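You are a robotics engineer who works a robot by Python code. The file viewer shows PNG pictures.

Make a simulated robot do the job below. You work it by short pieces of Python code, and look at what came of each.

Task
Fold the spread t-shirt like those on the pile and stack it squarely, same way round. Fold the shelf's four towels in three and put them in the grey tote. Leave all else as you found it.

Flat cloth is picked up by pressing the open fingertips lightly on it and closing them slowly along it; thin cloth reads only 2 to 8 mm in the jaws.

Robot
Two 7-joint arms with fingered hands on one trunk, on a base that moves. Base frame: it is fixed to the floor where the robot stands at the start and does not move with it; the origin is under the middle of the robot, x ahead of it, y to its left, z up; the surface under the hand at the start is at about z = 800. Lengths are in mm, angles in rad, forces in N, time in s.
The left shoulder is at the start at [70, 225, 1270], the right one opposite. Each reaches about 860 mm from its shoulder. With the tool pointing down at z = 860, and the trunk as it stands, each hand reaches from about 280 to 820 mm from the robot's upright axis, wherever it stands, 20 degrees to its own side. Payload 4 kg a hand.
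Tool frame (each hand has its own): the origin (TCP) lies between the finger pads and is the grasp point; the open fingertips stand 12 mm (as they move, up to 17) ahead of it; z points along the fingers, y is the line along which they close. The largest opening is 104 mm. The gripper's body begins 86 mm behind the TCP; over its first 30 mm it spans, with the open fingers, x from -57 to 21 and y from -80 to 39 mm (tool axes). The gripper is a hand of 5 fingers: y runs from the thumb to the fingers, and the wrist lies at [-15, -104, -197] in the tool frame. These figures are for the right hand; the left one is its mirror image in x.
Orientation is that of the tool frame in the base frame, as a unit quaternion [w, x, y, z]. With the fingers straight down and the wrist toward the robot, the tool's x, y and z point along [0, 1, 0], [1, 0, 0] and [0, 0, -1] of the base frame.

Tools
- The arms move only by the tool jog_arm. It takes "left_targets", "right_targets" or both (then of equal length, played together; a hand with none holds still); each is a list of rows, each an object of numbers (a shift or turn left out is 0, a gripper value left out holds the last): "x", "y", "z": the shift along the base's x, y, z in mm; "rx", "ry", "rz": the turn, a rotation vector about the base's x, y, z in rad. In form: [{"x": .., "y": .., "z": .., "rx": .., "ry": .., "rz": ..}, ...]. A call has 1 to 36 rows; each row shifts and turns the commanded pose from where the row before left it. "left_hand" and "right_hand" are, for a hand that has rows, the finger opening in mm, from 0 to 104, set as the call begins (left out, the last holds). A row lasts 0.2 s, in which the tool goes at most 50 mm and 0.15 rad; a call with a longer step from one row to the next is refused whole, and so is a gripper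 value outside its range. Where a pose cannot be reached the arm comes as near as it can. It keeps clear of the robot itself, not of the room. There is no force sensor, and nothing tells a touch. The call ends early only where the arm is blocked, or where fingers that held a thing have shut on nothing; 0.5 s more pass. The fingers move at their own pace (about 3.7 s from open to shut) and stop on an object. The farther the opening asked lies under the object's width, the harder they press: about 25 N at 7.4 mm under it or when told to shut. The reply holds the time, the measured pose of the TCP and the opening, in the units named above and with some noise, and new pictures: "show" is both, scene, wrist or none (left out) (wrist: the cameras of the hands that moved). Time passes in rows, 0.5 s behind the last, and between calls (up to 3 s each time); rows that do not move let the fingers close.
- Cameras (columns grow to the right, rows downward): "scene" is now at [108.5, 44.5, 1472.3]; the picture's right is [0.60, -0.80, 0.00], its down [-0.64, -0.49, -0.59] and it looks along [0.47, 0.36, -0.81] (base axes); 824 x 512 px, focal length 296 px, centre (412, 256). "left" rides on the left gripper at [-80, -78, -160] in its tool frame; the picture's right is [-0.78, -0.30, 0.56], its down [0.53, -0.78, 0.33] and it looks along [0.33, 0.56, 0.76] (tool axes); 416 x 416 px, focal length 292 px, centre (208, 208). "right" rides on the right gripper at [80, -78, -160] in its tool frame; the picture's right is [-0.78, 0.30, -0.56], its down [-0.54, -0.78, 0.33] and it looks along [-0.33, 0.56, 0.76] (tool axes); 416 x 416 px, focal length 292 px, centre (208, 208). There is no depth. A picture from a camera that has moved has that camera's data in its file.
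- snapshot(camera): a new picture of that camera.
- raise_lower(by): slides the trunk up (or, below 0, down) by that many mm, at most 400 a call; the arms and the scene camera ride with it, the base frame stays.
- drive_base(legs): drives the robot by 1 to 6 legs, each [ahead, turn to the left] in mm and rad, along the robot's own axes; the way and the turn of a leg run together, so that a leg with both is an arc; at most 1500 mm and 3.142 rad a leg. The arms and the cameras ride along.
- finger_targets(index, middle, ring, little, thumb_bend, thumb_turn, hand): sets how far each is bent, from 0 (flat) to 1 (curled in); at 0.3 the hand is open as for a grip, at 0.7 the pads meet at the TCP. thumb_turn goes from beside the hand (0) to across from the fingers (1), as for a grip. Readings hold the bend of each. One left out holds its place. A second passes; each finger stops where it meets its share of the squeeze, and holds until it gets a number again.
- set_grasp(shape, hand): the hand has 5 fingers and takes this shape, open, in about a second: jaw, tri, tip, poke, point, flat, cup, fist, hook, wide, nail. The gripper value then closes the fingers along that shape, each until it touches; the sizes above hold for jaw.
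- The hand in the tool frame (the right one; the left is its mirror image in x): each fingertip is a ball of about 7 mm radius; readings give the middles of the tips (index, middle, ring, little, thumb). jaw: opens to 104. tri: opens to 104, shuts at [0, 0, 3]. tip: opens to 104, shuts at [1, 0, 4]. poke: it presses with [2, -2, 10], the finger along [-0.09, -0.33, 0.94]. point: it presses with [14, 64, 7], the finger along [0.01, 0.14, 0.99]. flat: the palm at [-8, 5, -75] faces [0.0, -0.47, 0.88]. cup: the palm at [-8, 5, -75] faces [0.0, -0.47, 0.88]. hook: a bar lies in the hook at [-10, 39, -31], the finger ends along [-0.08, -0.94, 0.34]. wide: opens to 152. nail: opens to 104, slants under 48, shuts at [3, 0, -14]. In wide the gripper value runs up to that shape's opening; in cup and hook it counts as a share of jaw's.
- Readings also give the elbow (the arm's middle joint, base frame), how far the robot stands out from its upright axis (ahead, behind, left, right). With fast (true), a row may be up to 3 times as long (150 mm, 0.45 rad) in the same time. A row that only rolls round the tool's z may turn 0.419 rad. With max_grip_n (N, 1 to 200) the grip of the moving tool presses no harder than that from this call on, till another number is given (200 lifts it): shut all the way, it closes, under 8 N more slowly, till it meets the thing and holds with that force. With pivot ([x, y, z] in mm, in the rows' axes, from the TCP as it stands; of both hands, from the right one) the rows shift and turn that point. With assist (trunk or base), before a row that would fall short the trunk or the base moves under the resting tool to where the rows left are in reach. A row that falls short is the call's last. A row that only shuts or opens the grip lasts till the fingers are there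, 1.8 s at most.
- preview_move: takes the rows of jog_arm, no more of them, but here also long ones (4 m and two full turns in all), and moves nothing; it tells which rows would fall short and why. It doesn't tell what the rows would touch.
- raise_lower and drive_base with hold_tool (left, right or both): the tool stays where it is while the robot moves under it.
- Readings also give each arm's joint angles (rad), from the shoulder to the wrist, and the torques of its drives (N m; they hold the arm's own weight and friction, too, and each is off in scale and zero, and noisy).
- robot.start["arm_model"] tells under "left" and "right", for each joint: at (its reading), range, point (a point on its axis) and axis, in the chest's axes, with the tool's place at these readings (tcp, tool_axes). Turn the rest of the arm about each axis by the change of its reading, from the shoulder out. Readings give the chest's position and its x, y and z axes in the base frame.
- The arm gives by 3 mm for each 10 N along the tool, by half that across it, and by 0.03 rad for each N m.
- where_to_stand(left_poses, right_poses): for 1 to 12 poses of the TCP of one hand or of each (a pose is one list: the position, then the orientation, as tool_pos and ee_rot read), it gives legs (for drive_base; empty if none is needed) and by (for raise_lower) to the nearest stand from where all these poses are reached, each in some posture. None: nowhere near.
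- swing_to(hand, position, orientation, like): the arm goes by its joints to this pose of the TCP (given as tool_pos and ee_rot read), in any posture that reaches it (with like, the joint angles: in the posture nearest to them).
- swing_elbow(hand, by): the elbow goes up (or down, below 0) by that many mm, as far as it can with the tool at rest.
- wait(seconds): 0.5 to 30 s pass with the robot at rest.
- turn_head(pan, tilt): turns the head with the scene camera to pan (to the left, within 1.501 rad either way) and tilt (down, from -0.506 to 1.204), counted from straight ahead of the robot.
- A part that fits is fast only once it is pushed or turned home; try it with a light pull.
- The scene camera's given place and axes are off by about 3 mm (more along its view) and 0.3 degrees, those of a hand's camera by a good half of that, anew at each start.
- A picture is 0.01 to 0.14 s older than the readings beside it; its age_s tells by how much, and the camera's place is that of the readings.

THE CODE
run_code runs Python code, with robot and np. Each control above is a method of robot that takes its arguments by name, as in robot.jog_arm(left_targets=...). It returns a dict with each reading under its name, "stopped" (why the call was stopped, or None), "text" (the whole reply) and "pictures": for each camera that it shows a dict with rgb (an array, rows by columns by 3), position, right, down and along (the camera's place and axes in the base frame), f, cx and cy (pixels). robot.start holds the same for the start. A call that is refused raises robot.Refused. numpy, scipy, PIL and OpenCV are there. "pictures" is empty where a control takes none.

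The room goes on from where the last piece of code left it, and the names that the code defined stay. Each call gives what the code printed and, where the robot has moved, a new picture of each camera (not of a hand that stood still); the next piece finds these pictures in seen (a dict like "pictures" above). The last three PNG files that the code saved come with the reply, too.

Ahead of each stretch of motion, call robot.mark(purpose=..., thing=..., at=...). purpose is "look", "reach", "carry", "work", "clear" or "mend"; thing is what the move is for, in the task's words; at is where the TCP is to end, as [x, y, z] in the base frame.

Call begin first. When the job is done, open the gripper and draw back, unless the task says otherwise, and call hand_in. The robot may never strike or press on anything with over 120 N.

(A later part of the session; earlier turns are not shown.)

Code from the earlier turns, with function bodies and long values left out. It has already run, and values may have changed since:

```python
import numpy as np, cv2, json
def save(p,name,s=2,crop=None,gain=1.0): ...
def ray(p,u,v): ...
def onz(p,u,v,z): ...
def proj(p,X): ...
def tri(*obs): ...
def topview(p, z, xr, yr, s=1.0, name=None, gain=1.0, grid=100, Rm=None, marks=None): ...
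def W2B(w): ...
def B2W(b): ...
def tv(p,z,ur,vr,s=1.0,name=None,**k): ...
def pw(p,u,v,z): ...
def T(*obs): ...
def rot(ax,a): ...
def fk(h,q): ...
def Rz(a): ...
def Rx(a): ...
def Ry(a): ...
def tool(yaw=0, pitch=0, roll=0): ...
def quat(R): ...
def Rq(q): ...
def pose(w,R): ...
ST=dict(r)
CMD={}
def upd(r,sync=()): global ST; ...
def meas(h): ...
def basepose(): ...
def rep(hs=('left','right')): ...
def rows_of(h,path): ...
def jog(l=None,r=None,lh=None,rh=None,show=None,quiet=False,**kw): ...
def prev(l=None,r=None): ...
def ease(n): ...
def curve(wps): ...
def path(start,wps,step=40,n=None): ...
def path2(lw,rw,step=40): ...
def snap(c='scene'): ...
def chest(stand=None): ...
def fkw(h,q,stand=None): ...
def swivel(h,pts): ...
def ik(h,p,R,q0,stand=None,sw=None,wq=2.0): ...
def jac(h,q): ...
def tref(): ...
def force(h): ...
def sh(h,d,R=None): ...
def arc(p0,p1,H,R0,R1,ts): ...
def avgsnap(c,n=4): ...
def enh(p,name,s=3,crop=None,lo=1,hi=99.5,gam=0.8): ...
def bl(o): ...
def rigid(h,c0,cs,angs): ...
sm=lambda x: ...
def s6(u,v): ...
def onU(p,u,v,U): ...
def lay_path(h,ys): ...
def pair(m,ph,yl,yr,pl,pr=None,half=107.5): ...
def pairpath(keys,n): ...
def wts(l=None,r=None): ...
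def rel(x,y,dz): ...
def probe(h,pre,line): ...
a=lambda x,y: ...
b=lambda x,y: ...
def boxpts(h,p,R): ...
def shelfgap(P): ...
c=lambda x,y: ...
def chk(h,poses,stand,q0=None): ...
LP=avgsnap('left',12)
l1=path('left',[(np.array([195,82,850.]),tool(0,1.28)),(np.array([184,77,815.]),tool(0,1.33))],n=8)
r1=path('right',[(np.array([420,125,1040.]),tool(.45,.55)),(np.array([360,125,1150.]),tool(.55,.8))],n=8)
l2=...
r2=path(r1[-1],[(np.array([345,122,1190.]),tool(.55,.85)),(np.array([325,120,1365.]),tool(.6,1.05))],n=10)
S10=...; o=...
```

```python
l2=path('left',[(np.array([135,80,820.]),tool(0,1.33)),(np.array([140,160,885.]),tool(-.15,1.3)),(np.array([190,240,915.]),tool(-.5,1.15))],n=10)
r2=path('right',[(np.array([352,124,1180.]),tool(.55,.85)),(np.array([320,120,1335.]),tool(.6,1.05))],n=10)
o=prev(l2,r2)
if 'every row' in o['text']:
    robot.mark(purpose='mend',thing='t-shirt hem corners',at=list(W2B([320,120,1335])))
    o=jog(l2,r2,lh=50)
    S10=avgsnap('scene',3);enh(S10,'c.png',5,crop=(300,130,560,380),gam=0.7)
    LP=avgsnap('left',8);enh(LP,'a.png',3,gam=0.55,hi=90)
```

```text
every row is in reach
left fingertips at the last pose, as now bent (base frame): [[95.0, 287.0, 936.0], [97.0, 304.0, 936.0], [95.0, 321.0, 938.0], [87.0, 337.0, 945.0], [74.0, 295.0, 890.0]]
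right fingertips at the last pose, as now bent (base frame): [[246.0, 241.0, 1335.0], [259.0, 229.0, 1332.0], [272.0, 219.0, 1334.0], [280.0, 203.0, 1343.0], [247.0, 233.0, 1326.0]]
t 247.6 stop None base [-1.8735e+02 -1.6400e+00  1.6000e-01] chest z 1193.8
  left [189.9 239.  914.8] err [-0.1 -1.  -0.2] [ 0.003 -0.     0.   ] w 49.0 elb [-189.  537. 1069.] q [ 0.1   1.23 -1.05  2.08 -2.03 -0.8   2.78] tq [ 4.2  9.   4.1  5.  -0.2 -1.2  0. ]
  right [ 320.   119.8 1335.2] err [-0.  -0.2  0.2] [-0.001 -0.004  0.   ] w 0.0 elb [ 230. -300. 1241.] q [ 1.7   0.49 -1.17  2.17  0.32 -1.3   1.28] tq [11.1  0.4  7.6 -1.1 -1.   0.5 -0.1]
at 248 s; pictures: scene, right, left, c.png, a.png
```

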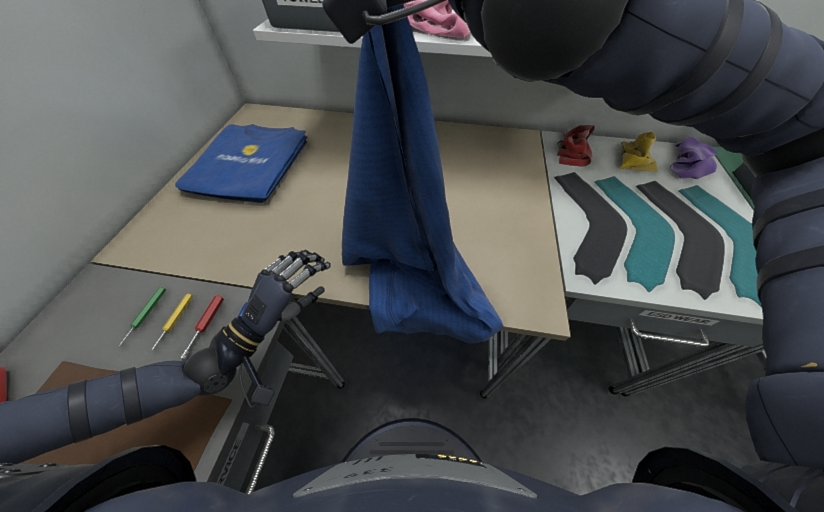

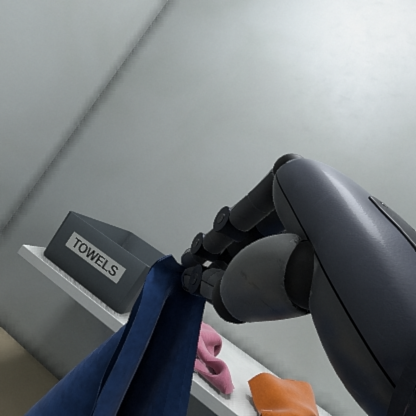

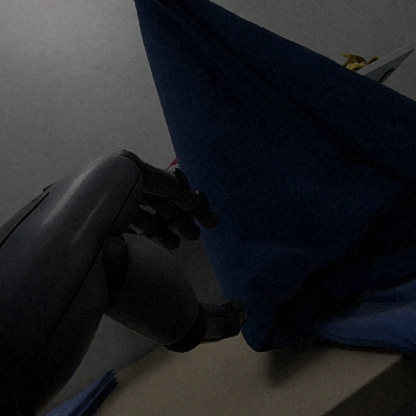

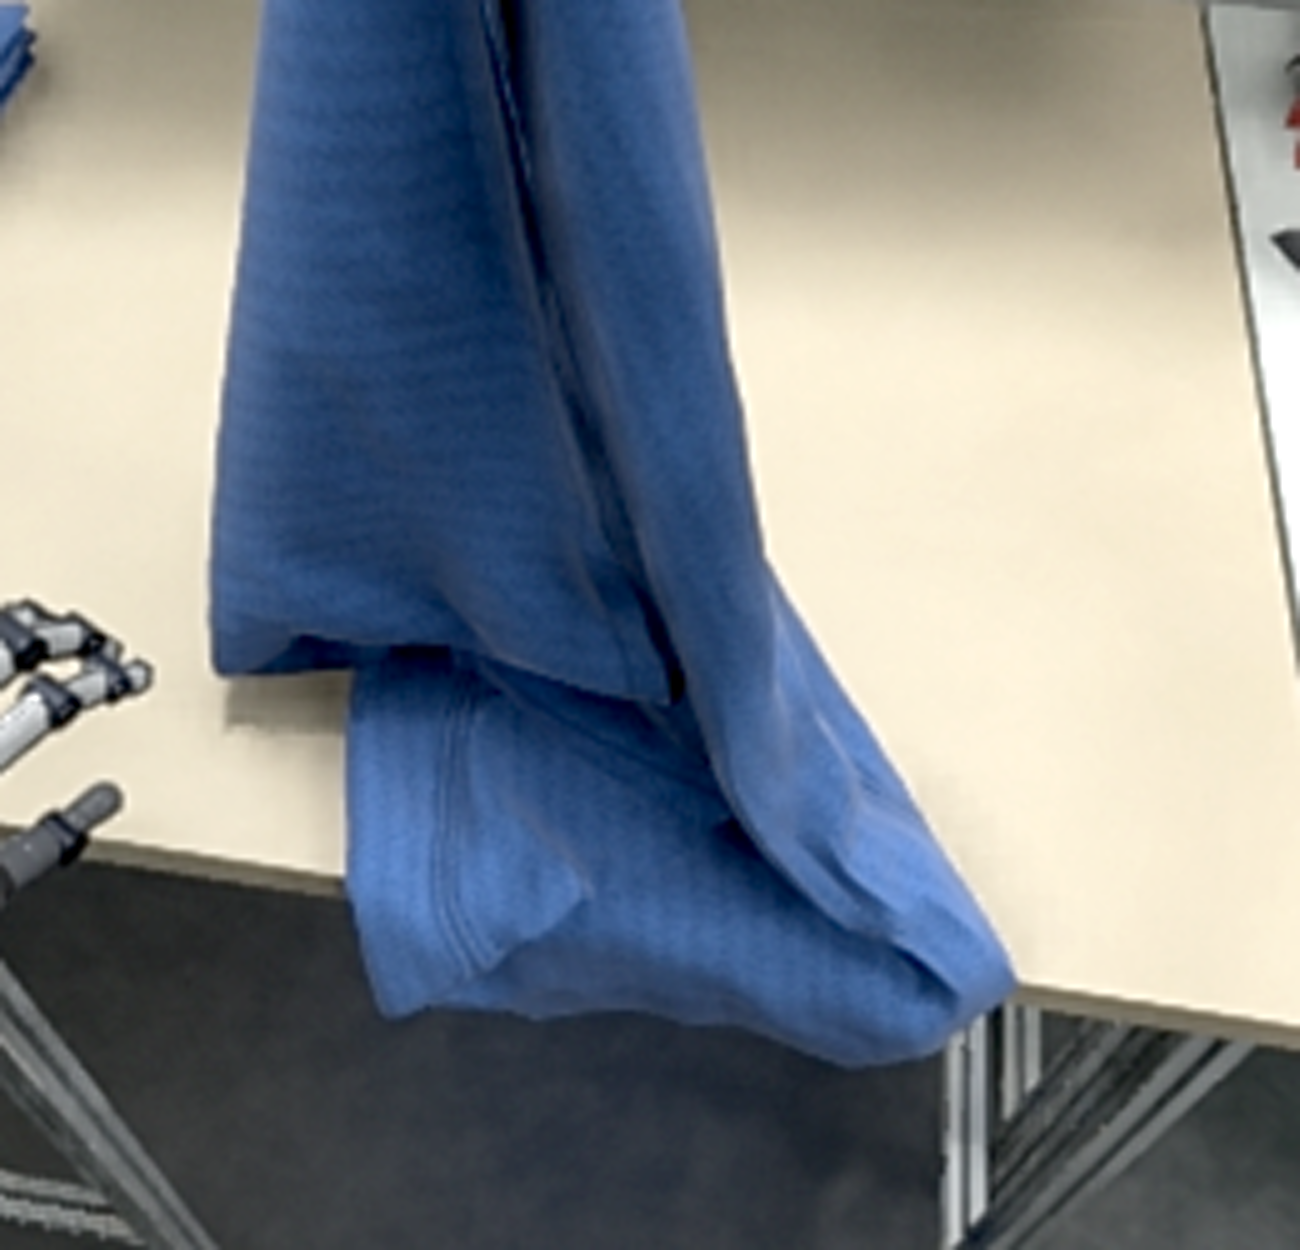

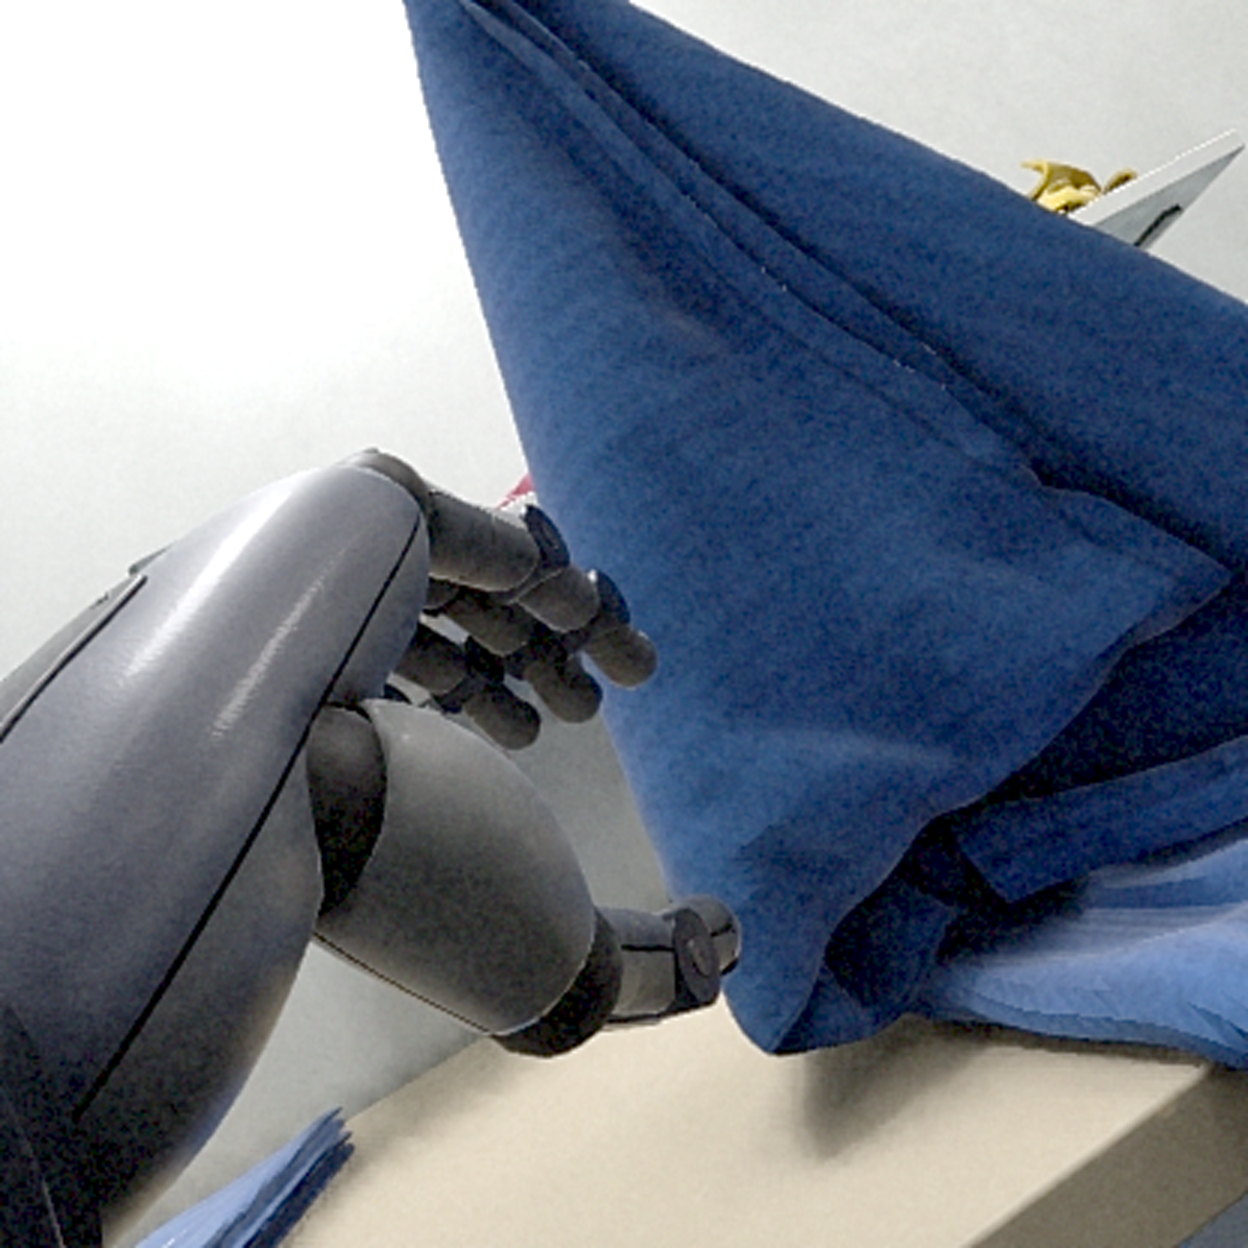

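```python
s=lambda x,y:(S10,300+x/5,130+y/5)
l=lambda x,y:(LP,x/3,y/3)
print('corner',T(s(668,703),l(1230,575)))
print('left bottom',T(s(220,675),l(778,1053)))
def epi(pa,pb,uv,zs):
    # points along ray of pa pixel at heights zs -> pixel in pb
    return [(z,pw(pa,*uv,z),np.round(proj(pb,W2B(pw(pa,*uv,z))),0)) for z in zs]
for uv in[(300+640/5,130+600/5),(300+560/5,130+682/5),(300+460/5,130+648/5),(300+700/5,130+700/5)]:
    print(uv)
    for z,P3,px in epi(S10,LP,uv,(850,870,890,910,930)): print('  ',P3,px[:2]*3)
enh(S10,'c.png',10,crop=(380,220,480,310),gam=0.6,hi=90)
```

```text
corner (array([264.1,  30.2, 879.3]), [0.8, 0.8])
left bottom (array([276.8, 236.5, 829.8]), [0.8, 0.8])
(428.0, 250.0)
   [336.1  49.9 850. ] [1116.  714.]
   [321.2  48.7 870. ] [1107.  660.]
   [306.2  47.6 890. ] [1101.  606.]
   [291.3  46.4 910. ] [1092.  549.]
   [276.4  45.3 930. ] [1083.  486.]
(412.0, 266.4)
   [285.4  78.6 850. ] [1134.  732.]
   [272.3  76.4 870. ] [1128.  672.]
   [259.3  74.2 890. ] [1116.  606.]
   [246.2  72.  910. ] [1107.  540.]
   [233.1  69.9 930. ] [1098.  465.]
(392.0, 259.6)
   [296. 126. 850.] [1008.  807.]
   [282.6 122.1 870. ] [1002.  744.]
   [269.1 118.1 890. ] [993. 681.]
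   [255.6 114.2 910. ] [984. 612.]
   [242.2 110.2 930. ] [975. 540.]
(440.0, 270.0)
   [286.3  16.6 850. ] [1272.  645.]
   [273.2  16.6 870. ] [1263.  588.]
   [260.1  16.7 890. ] [1251.  525.]
   [246.9  16.8 910. ] [1242.  459.]
   [233.8  16.9 930. ] [1230.  390.]
at 248 s; pictures: c.png
```

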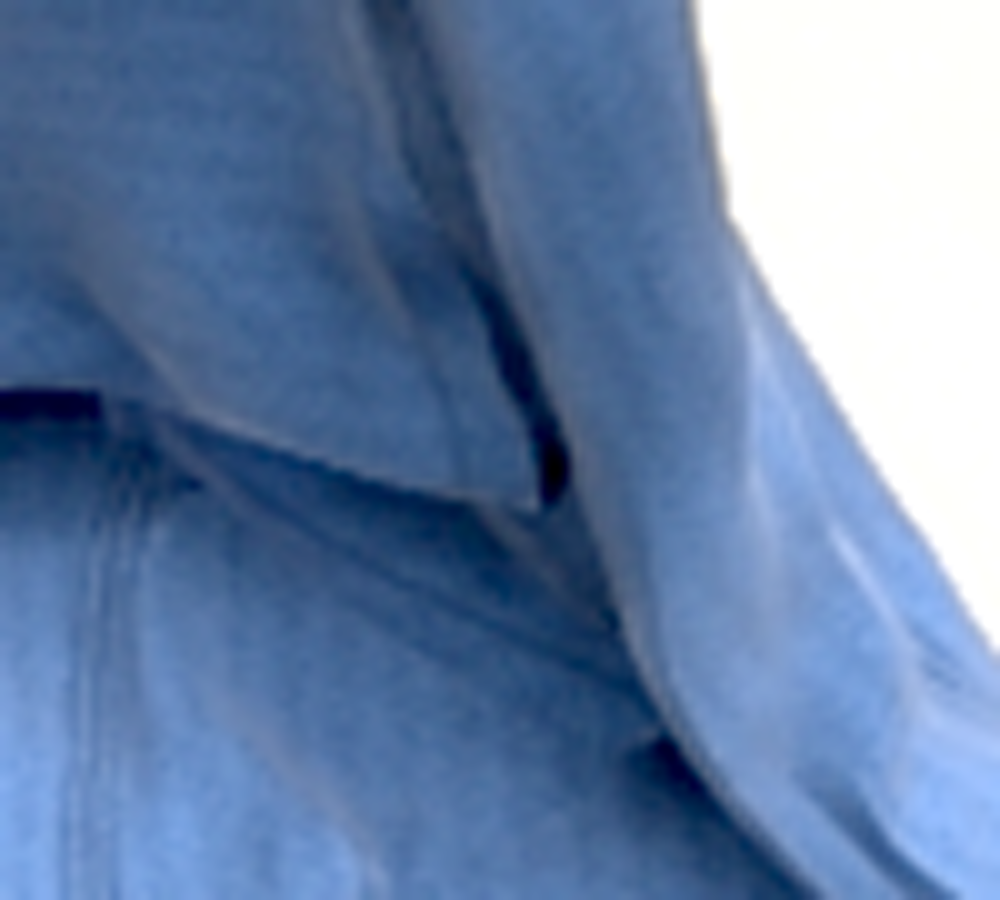

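```python
LP=avgsnap('left',16);enh(LP,'a.png',8,crop=(290,110,416,320),gam=0.7,hi=97)
s=lambda x,y:(380+x/10,220+y/10)
for nm,uv in[('notch',s(402,168)),('edge mid',s(480,310)),('edge lo',s(520,420)),('seam',s(330,465)),('adj fold',s(570,440)),('sleeve hem',s(400,560))]:
    print(nm)
    for z,P3,px in epi(S10,LP,uv,(825,845,865,885,905,925,945,965)): print('  ',P3,((px[:2]-[290,110])*8))
```

```text
notch
   [392.1  75.9 825. ] [ 432. 1272.]
   [375.9  73.9 845. ] [ 416. 1152.]
   [359.6  71.9 865. ] [ 400. 1032.]
   [343.4  69.9 885. ] [384. 896.]
   [327.1  67.9 905. ] [368. 752.]
   [310.9  65.9 925. ] [352. 600.]
   [294.7  63.9 945. ] [328. 440.]
   [278.4  61.9 965. ] [312. 264.]
edge mid
   [351.8  50.9 825. ] [ 688. 1176.]
   [337.   49.8 845. ] [ 672. 1048.]
   [322.2  48.6 865. ] [656. 912.]
   [307.3  47.5 885. ] [632. 768.]
   [292.5  46.4 905. ] [608. 616.]
   [277.7  45.2 925. ] [592. 448.]
   [262.8  44.1 945. ] [568. 272.]
   [248.  43. 965.] [536.  88.]
edge lo
   [321.7  37.4 825. ] [ 888. 1112.]
   [307.9  36.7 845. ] [864. 976.]
   [294.1  36.1 865. ] [848. 832.]
   [280.3  35.4 885. ] [824. 672.]
   [266.6  34.7 905. ] [800. 504.]
   [252.8  34.1 925. ] [768. 328.]
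   [239.   33.4 945. ] [744. 144.]
   [225.2  32.8 965. ] [712. -64.]
seam
   [301.9  79.1 825. ] [ 744. 1256.]
   [288.8  76.9 845. ] [ 728. 1104.]
   [275.7  74.8 865. ] [704. 944.]
   [262.6  72.7 885. ] [680. 776.]
   [249.6  70.6 905. ] [656. 592.]
   [236.5  68.5 925. ] [624. 408.]
   [223.4  66.4 945. ] [600. 200.]
   [210.3  64.3 965. ] [568. -16.]
adj fold
   [318.   25.2 825. ] [ 968. 1072.]
   [304.4  25.  845. ] [952. 928.]
   [290.7  24.7 865. ] [928. 784.]
   [277.1  24.5 885. ] [904. 624.]
   [263.4  24.3 905. ] [880. 456.]
   [249.8  24.1 925. ] [848. 280.]
   [236.1  23.8 945. ] [824.  96.]
   [222.5  23.6 965. ] [ 792. -112.]
sleeve hem
   [279.1  59.2 825. ] [ 984. 1168.]
   [266.8  57.8 845. ] [ 960. 1008.]
   [254.5  56.4 865. ] [936. 832.]
   [242.3  55.  885. ] [904. 656.]
   [230.   53.6 905. ] [872. 464.]
   [217.7  52.1 925. ] [848. 264.]
   [205.4  50.7 945. ] [808.  48.]
   [193.1  49.3 965. ] [ 776. -184.]
at 248 s; pictures: a.png
```

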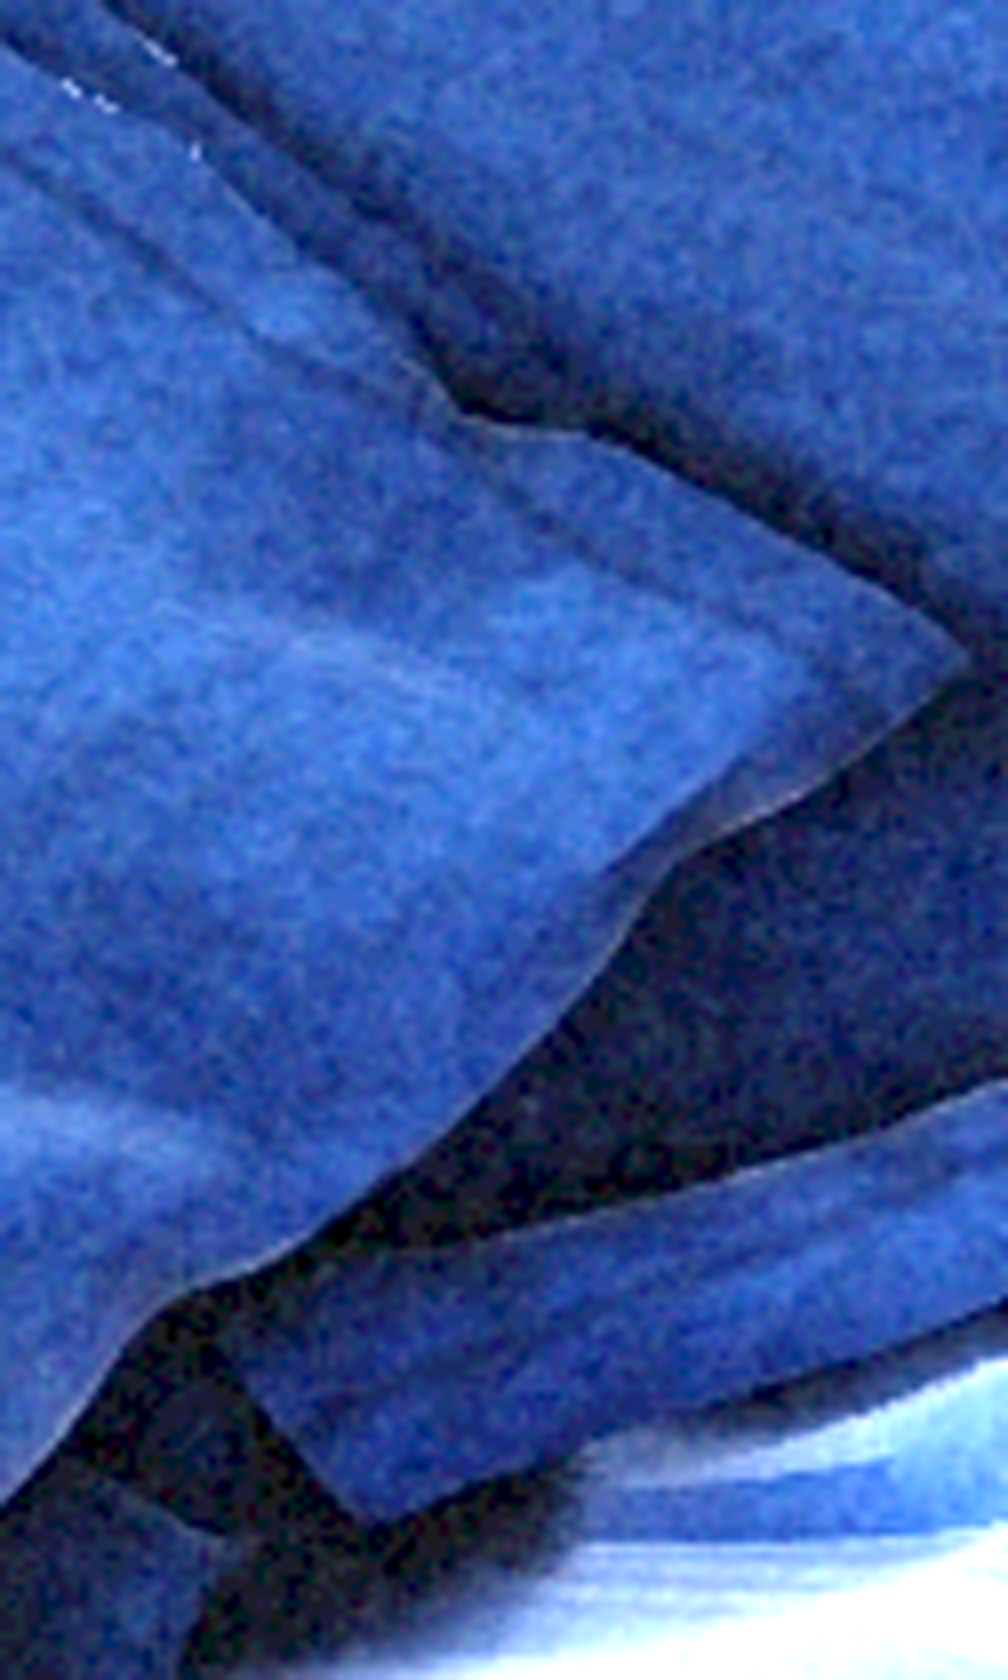

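```python
l1=path('left',[(np.array([215,130,915.]),tool(-.25,1.5)),(np.array([240,62,911.]),tool(-.1,1.68)),(np.array([284,52,910.]),tool(-.1,1.7))],n=11)
o=prev(l1,None)
if 'every row' in o['text']:
    robot.mark(purpose='mend',thing='t-shirt hem corner',at=list(W2B([284,52,910])))
    o=jog(l1,None,lh=90)
    LP=avgsnap('left',10);enh(LP,'a.png',3,gam=0.55,hi=90)
    S10=avgsnap('scene',3);enh(S10,'c.png',6,crop=(330,190,520,380),gam=0.7)
```

```text
every row is in reach
left fingertips at the last pose, as now bent (base frame): [[243.0, 152.0, 942.0], [238.0, 168.0, 942.0], [230.0, 183.0, 942.0], [214.0, 194.0, 942.0], [249.0, 160.0, 878.0]]
t 250.8 stop None base [-1.8735e+02 -1.6400e+00  1.6000e-01] chest z 1194.5
  left [284.2  50.7 910.6] err [ 0.2 -1.3  0.6] [0.001 0.001 0.003] w 89.9 elb [-95. 302. 878.] q [ 0.21  0.23 -1.1   1.42 -2.3  -1.23  2.37] tq [ 6.4 -1.5  1.8  6.5 -0.4 -0.5 -0. ]
at 251 s; pictures: scene, left, a.png, c.png
```

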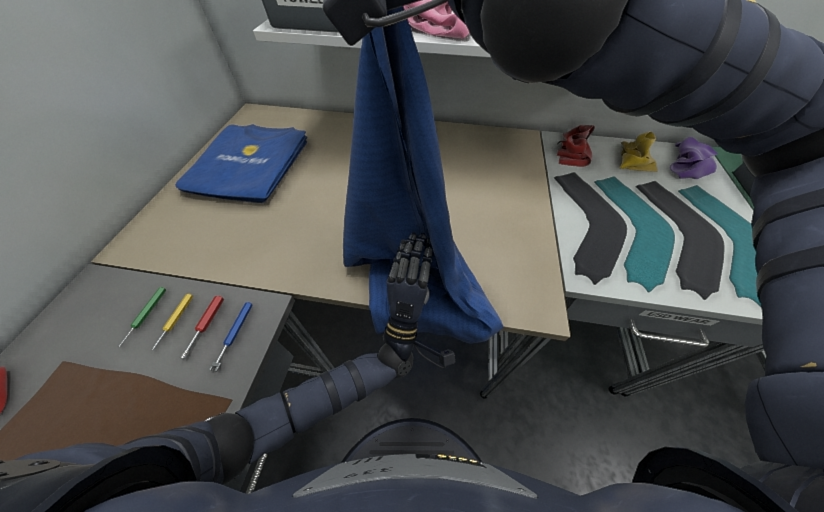

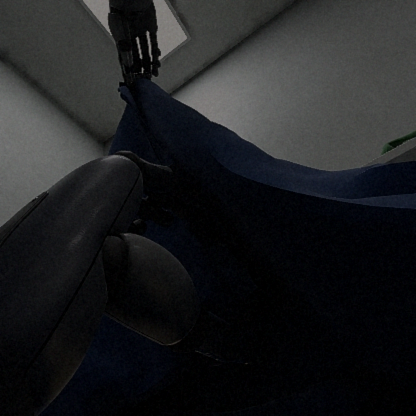

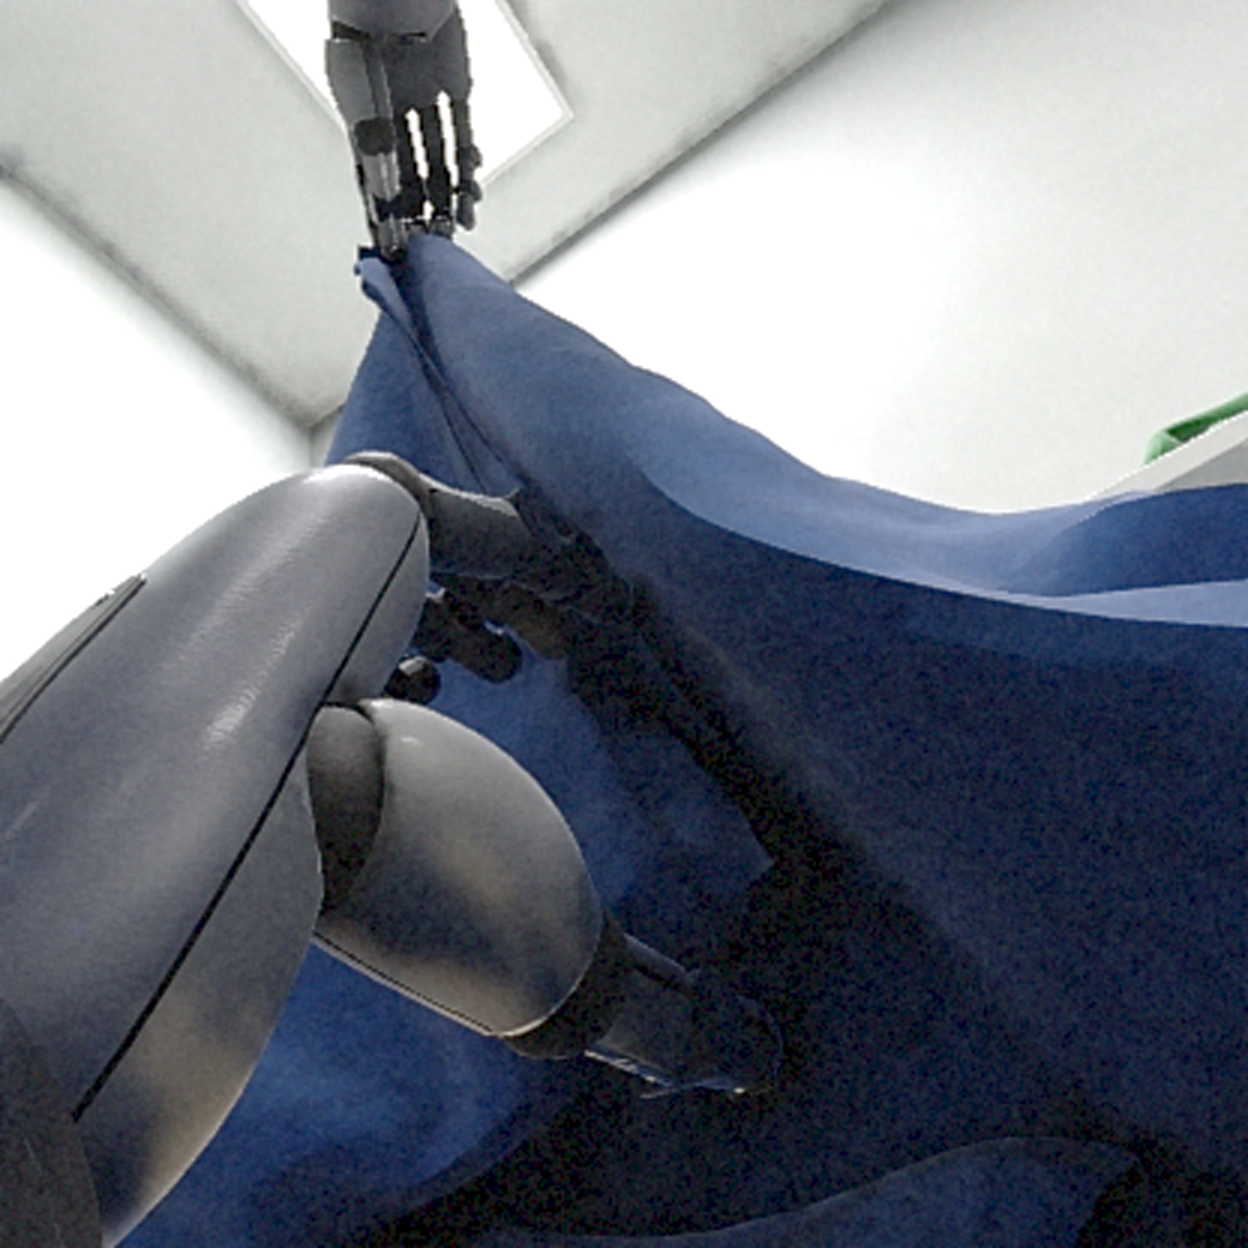

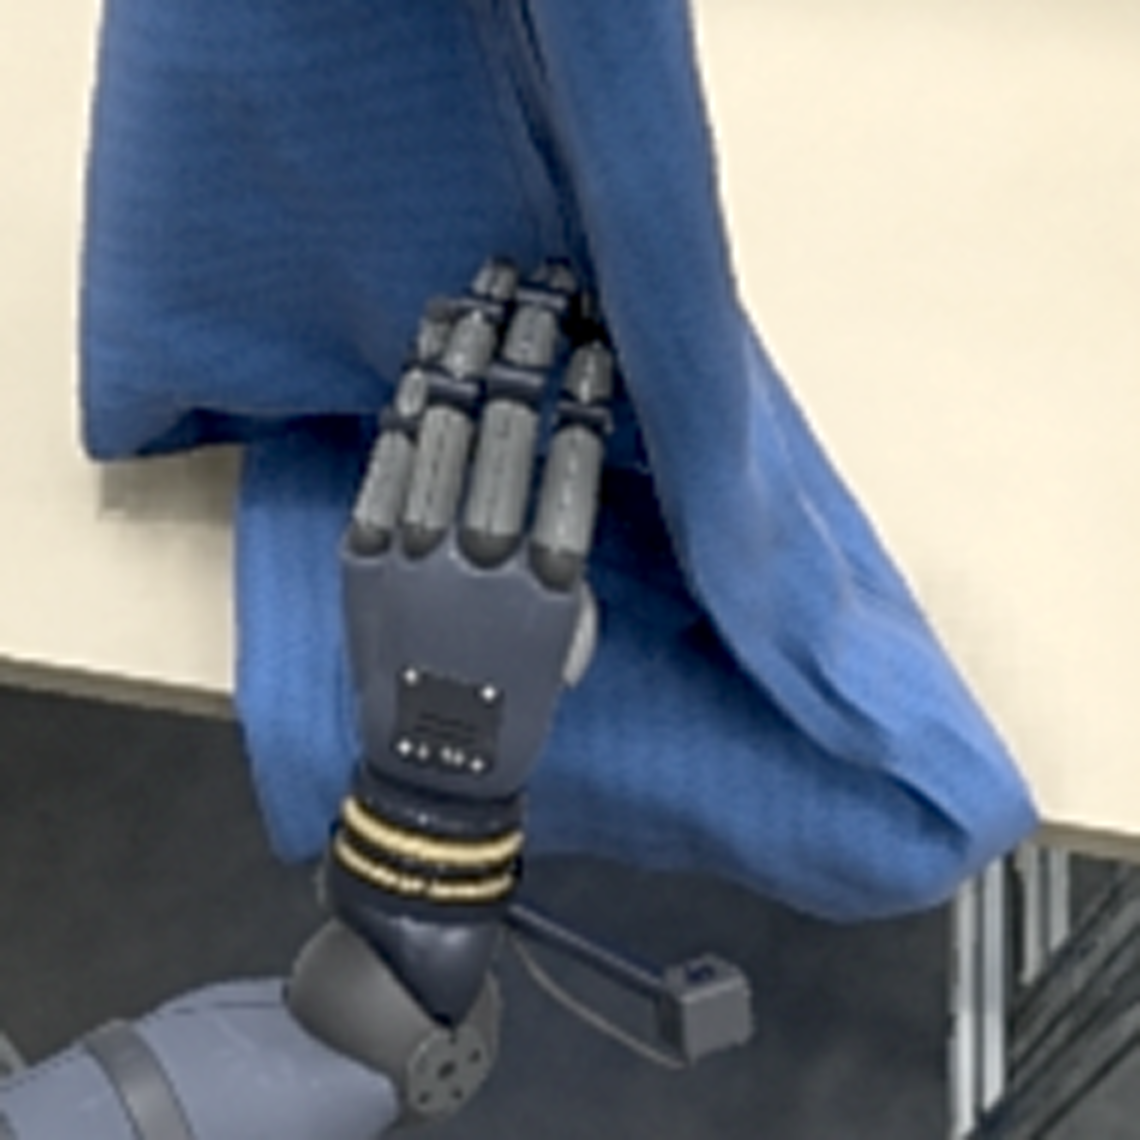

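```python
X,e=T((LP,772/3,865/3),(S10,330+650/6,190+465/6));print(X,e)
p0,R0=CMD['left'];print('corner in tool',(R0.T@(X-p0)).round(1))
print([ (p0+R0@np.array(t)).round() for t in ST['left_fingertips']])
```

```text
[273.   23.7 878.1] [3.2, 3.2]
corner in tool [-29.3 -30.6 -12.2]
[array([281.,  47., 962.]), array([282.,  62., 961.]), array([280.,  80., 963.]), array([267.,  97., 957.]), array([294.,  52., 858.])]
at 251 s; pictures: none, as the robot has not moved
```

```python
o=jog([sh('left',[1,-2,0]),sh('left',[2,-4,0]),sh('left',[2,-4,0])]+[sh('left',[2,-4,0])]*12,None,lh=0)
print(ST['left_bend'],ST['left_fingertips'])
if ST['left_grip_width']<8:
    l1=path('left',[(np.array([255,75,925.]),tool(-.1,1.5)),(np.array([255,140,960.]),tool(-.2,1.3))],step=30)
    o=jog(l1,None)
LP=avgsnap('left',10);enh(LP,'a.png',3,gam=0.55,hi=90)
S10=avgsnap('scene',3);enh(S10,'c.png',5,crop=(300,130,560,380),gam=0.7)
```

```text
t 254.9 stop None base [-1.8735e+02 -1.6400e+00  1.6000e-01] chest z 1194.5
  left [286.   47.2 909.9] err [ 0.  -0.8 -0.1] [0.001 0.003 0.003] w 0.0 elb [-93. 299. 878.] q [ 0.21  0.22 -1.1   1.41 -2.3  -1.23  2.36] tq [ 6.8 -2.4  1.9  6.3 -0.6 -0.6  0. ]
[0.7, 0.71, 0.71, 0.44, 0.66, 1.0] [[-5.7, 3.1, 4.1], [12.3, 1.6, 5.4], [26.9, 5.0, 0.4], [43.1, 43.2, -12.8], [0.3, -14.2, 4.5]]
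t 257.3 stop None base [-1.8735e+02 -1.6400e+00  1.6000e-01] chest z 1194.9
  left [255.5 139.3 959.7] err [ 0.5 -0.7 -0.3] [-0.002 -0.002  0.001] w 0.0 elb [-181.  410.  918.] q [-0.01  0.62 -0.83  2.11 -1.76 -0.66  2.03] tq [ 5.   3.6  2.7  6.6 -0.7 -0.5  0.1]
at 258 s; pictures: scene, left, a.png, c.png
```

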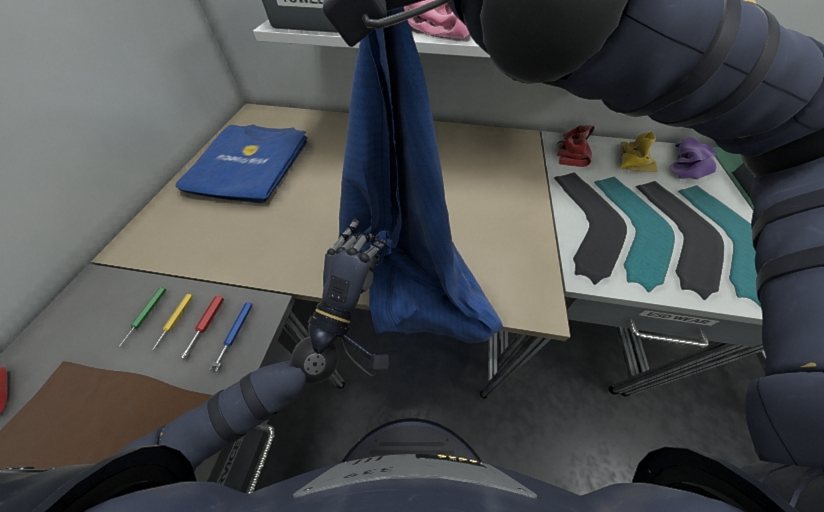

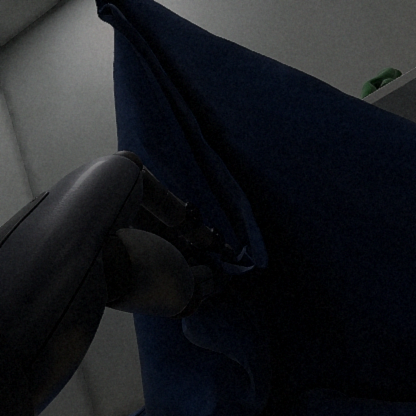

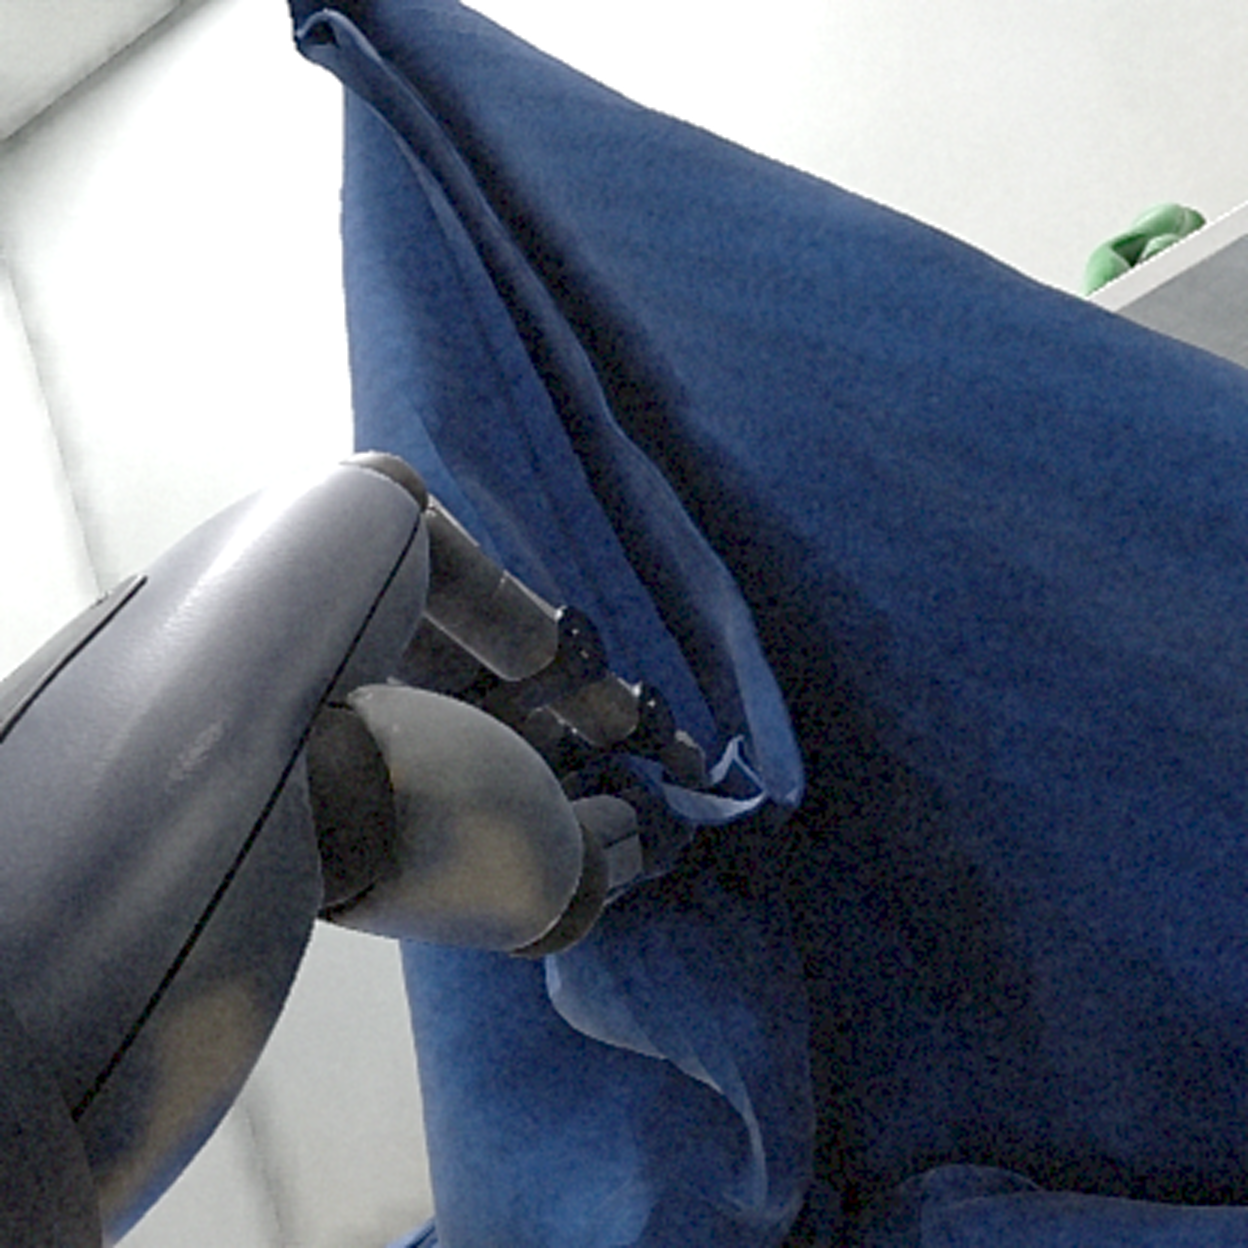

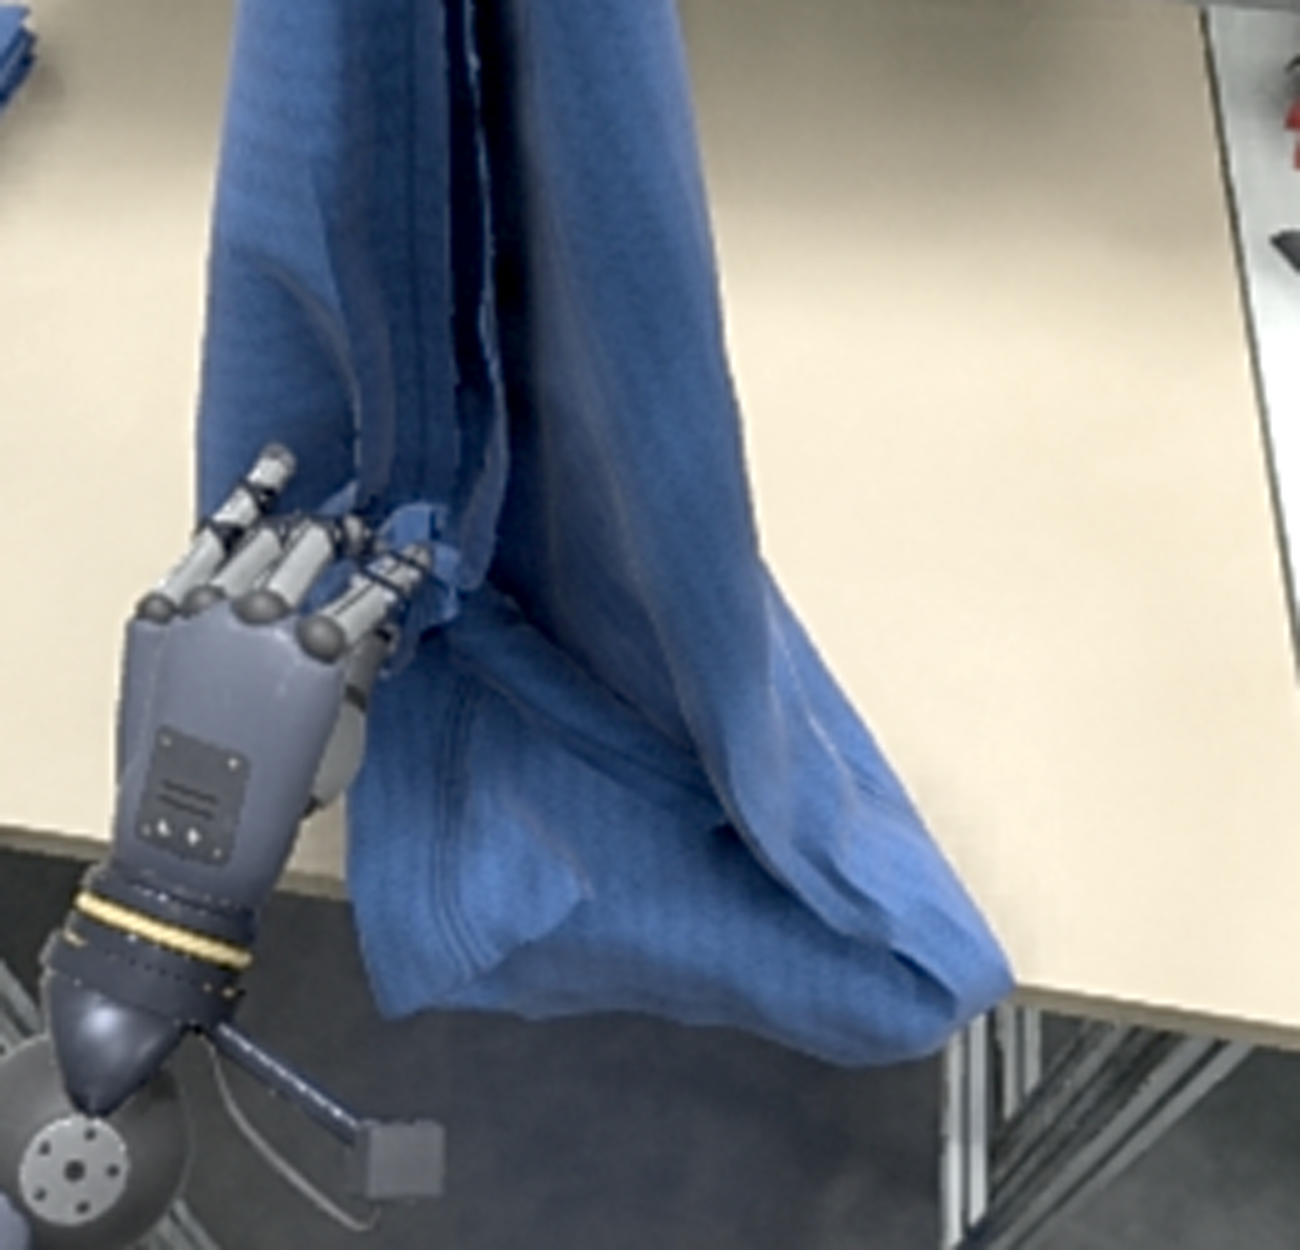

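```python
lw=[(np.array([300,190,1000.]),tool(-.15,1.05)),(np.array([390,225,1075.]),tool(-.1,.75)),(np.array([480,240,1100.]),tool(-.1,.6))]
rw=[(np.array([360,20,1280.]),tool(.4,.9)),(np.array([420,-120,1185.]),tool(.15,.7)),(np.array([480,-215,1100.]),tool(-.1,.6))]
l1,r1=path2(lw,rw,step=36)
print([round(np.linalg.norm(a[0]-b[0])) for a,b in zip(l1,r1)])
o=prev(l1,r1)
if 'every row' in o['text']:
    robot.mark(purpose='mend',thing='t-shirt hem',at=list(W2B([480,240,1100])))
    o=jog(l1,r1)
S10=avgsnap('scene',3);enh(S10,'c.png',4,crop=(280,60,600,380),gam=0.7)
```

```text
[374, 360, 345, 336, 330, 328, 332, 343, 359, 380, 403, 428, 447, 455]
every row is in reach
left fingertips at the last pose, as now bent (base frame): [[356.0, 402.0, 1098.0], [348.0, 420.0, 1097.0], [341.0, 433.0, 1099.0], [362.0, 455.0, 1131.0], [344.0, 407.0, 1093.0]]
right fingertips at the last pose, as now bent (base frame): [[527.0, -6.0, 1097.0], [530.0, -24.0, 1096.0], [533.0, -39.0, 1099.0], [534.0, -55.0, 1111.0], [520.0, -14.0, 1092.0]]
t 261.4 stop None base [-1.8735e+02 -1.6400e+00  1.6000e-01] chest z 1193.9
  left [ 480.   238.1 1099.5] err [ 0.  -1.9 -0.5] [-0.001  0.004 -0.001] w 0.0 elb [  60.  452. 1085.] q [ 1.12  0.62 -0.91  1.72  0.49 -0.97  0.72] tq [15.4  3.4  7.   2.  -1.2  0.4 -0.1]
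  right [ 480.9 -215.8 1099. ] err [ 0.9 -0.8 -1. ] [-0.003 -0.005 -0.001] w 0.0 elb [ 117. -471. 1167.] q [ 1.37  1.13 -1.3   2.05  0.34 -1.24  1.32] tq [ 9.7  2.8  8.2  0.2 -1.1 -0.4 -0.1]
at 262 s; pictures: scene, right, left, c.png
```

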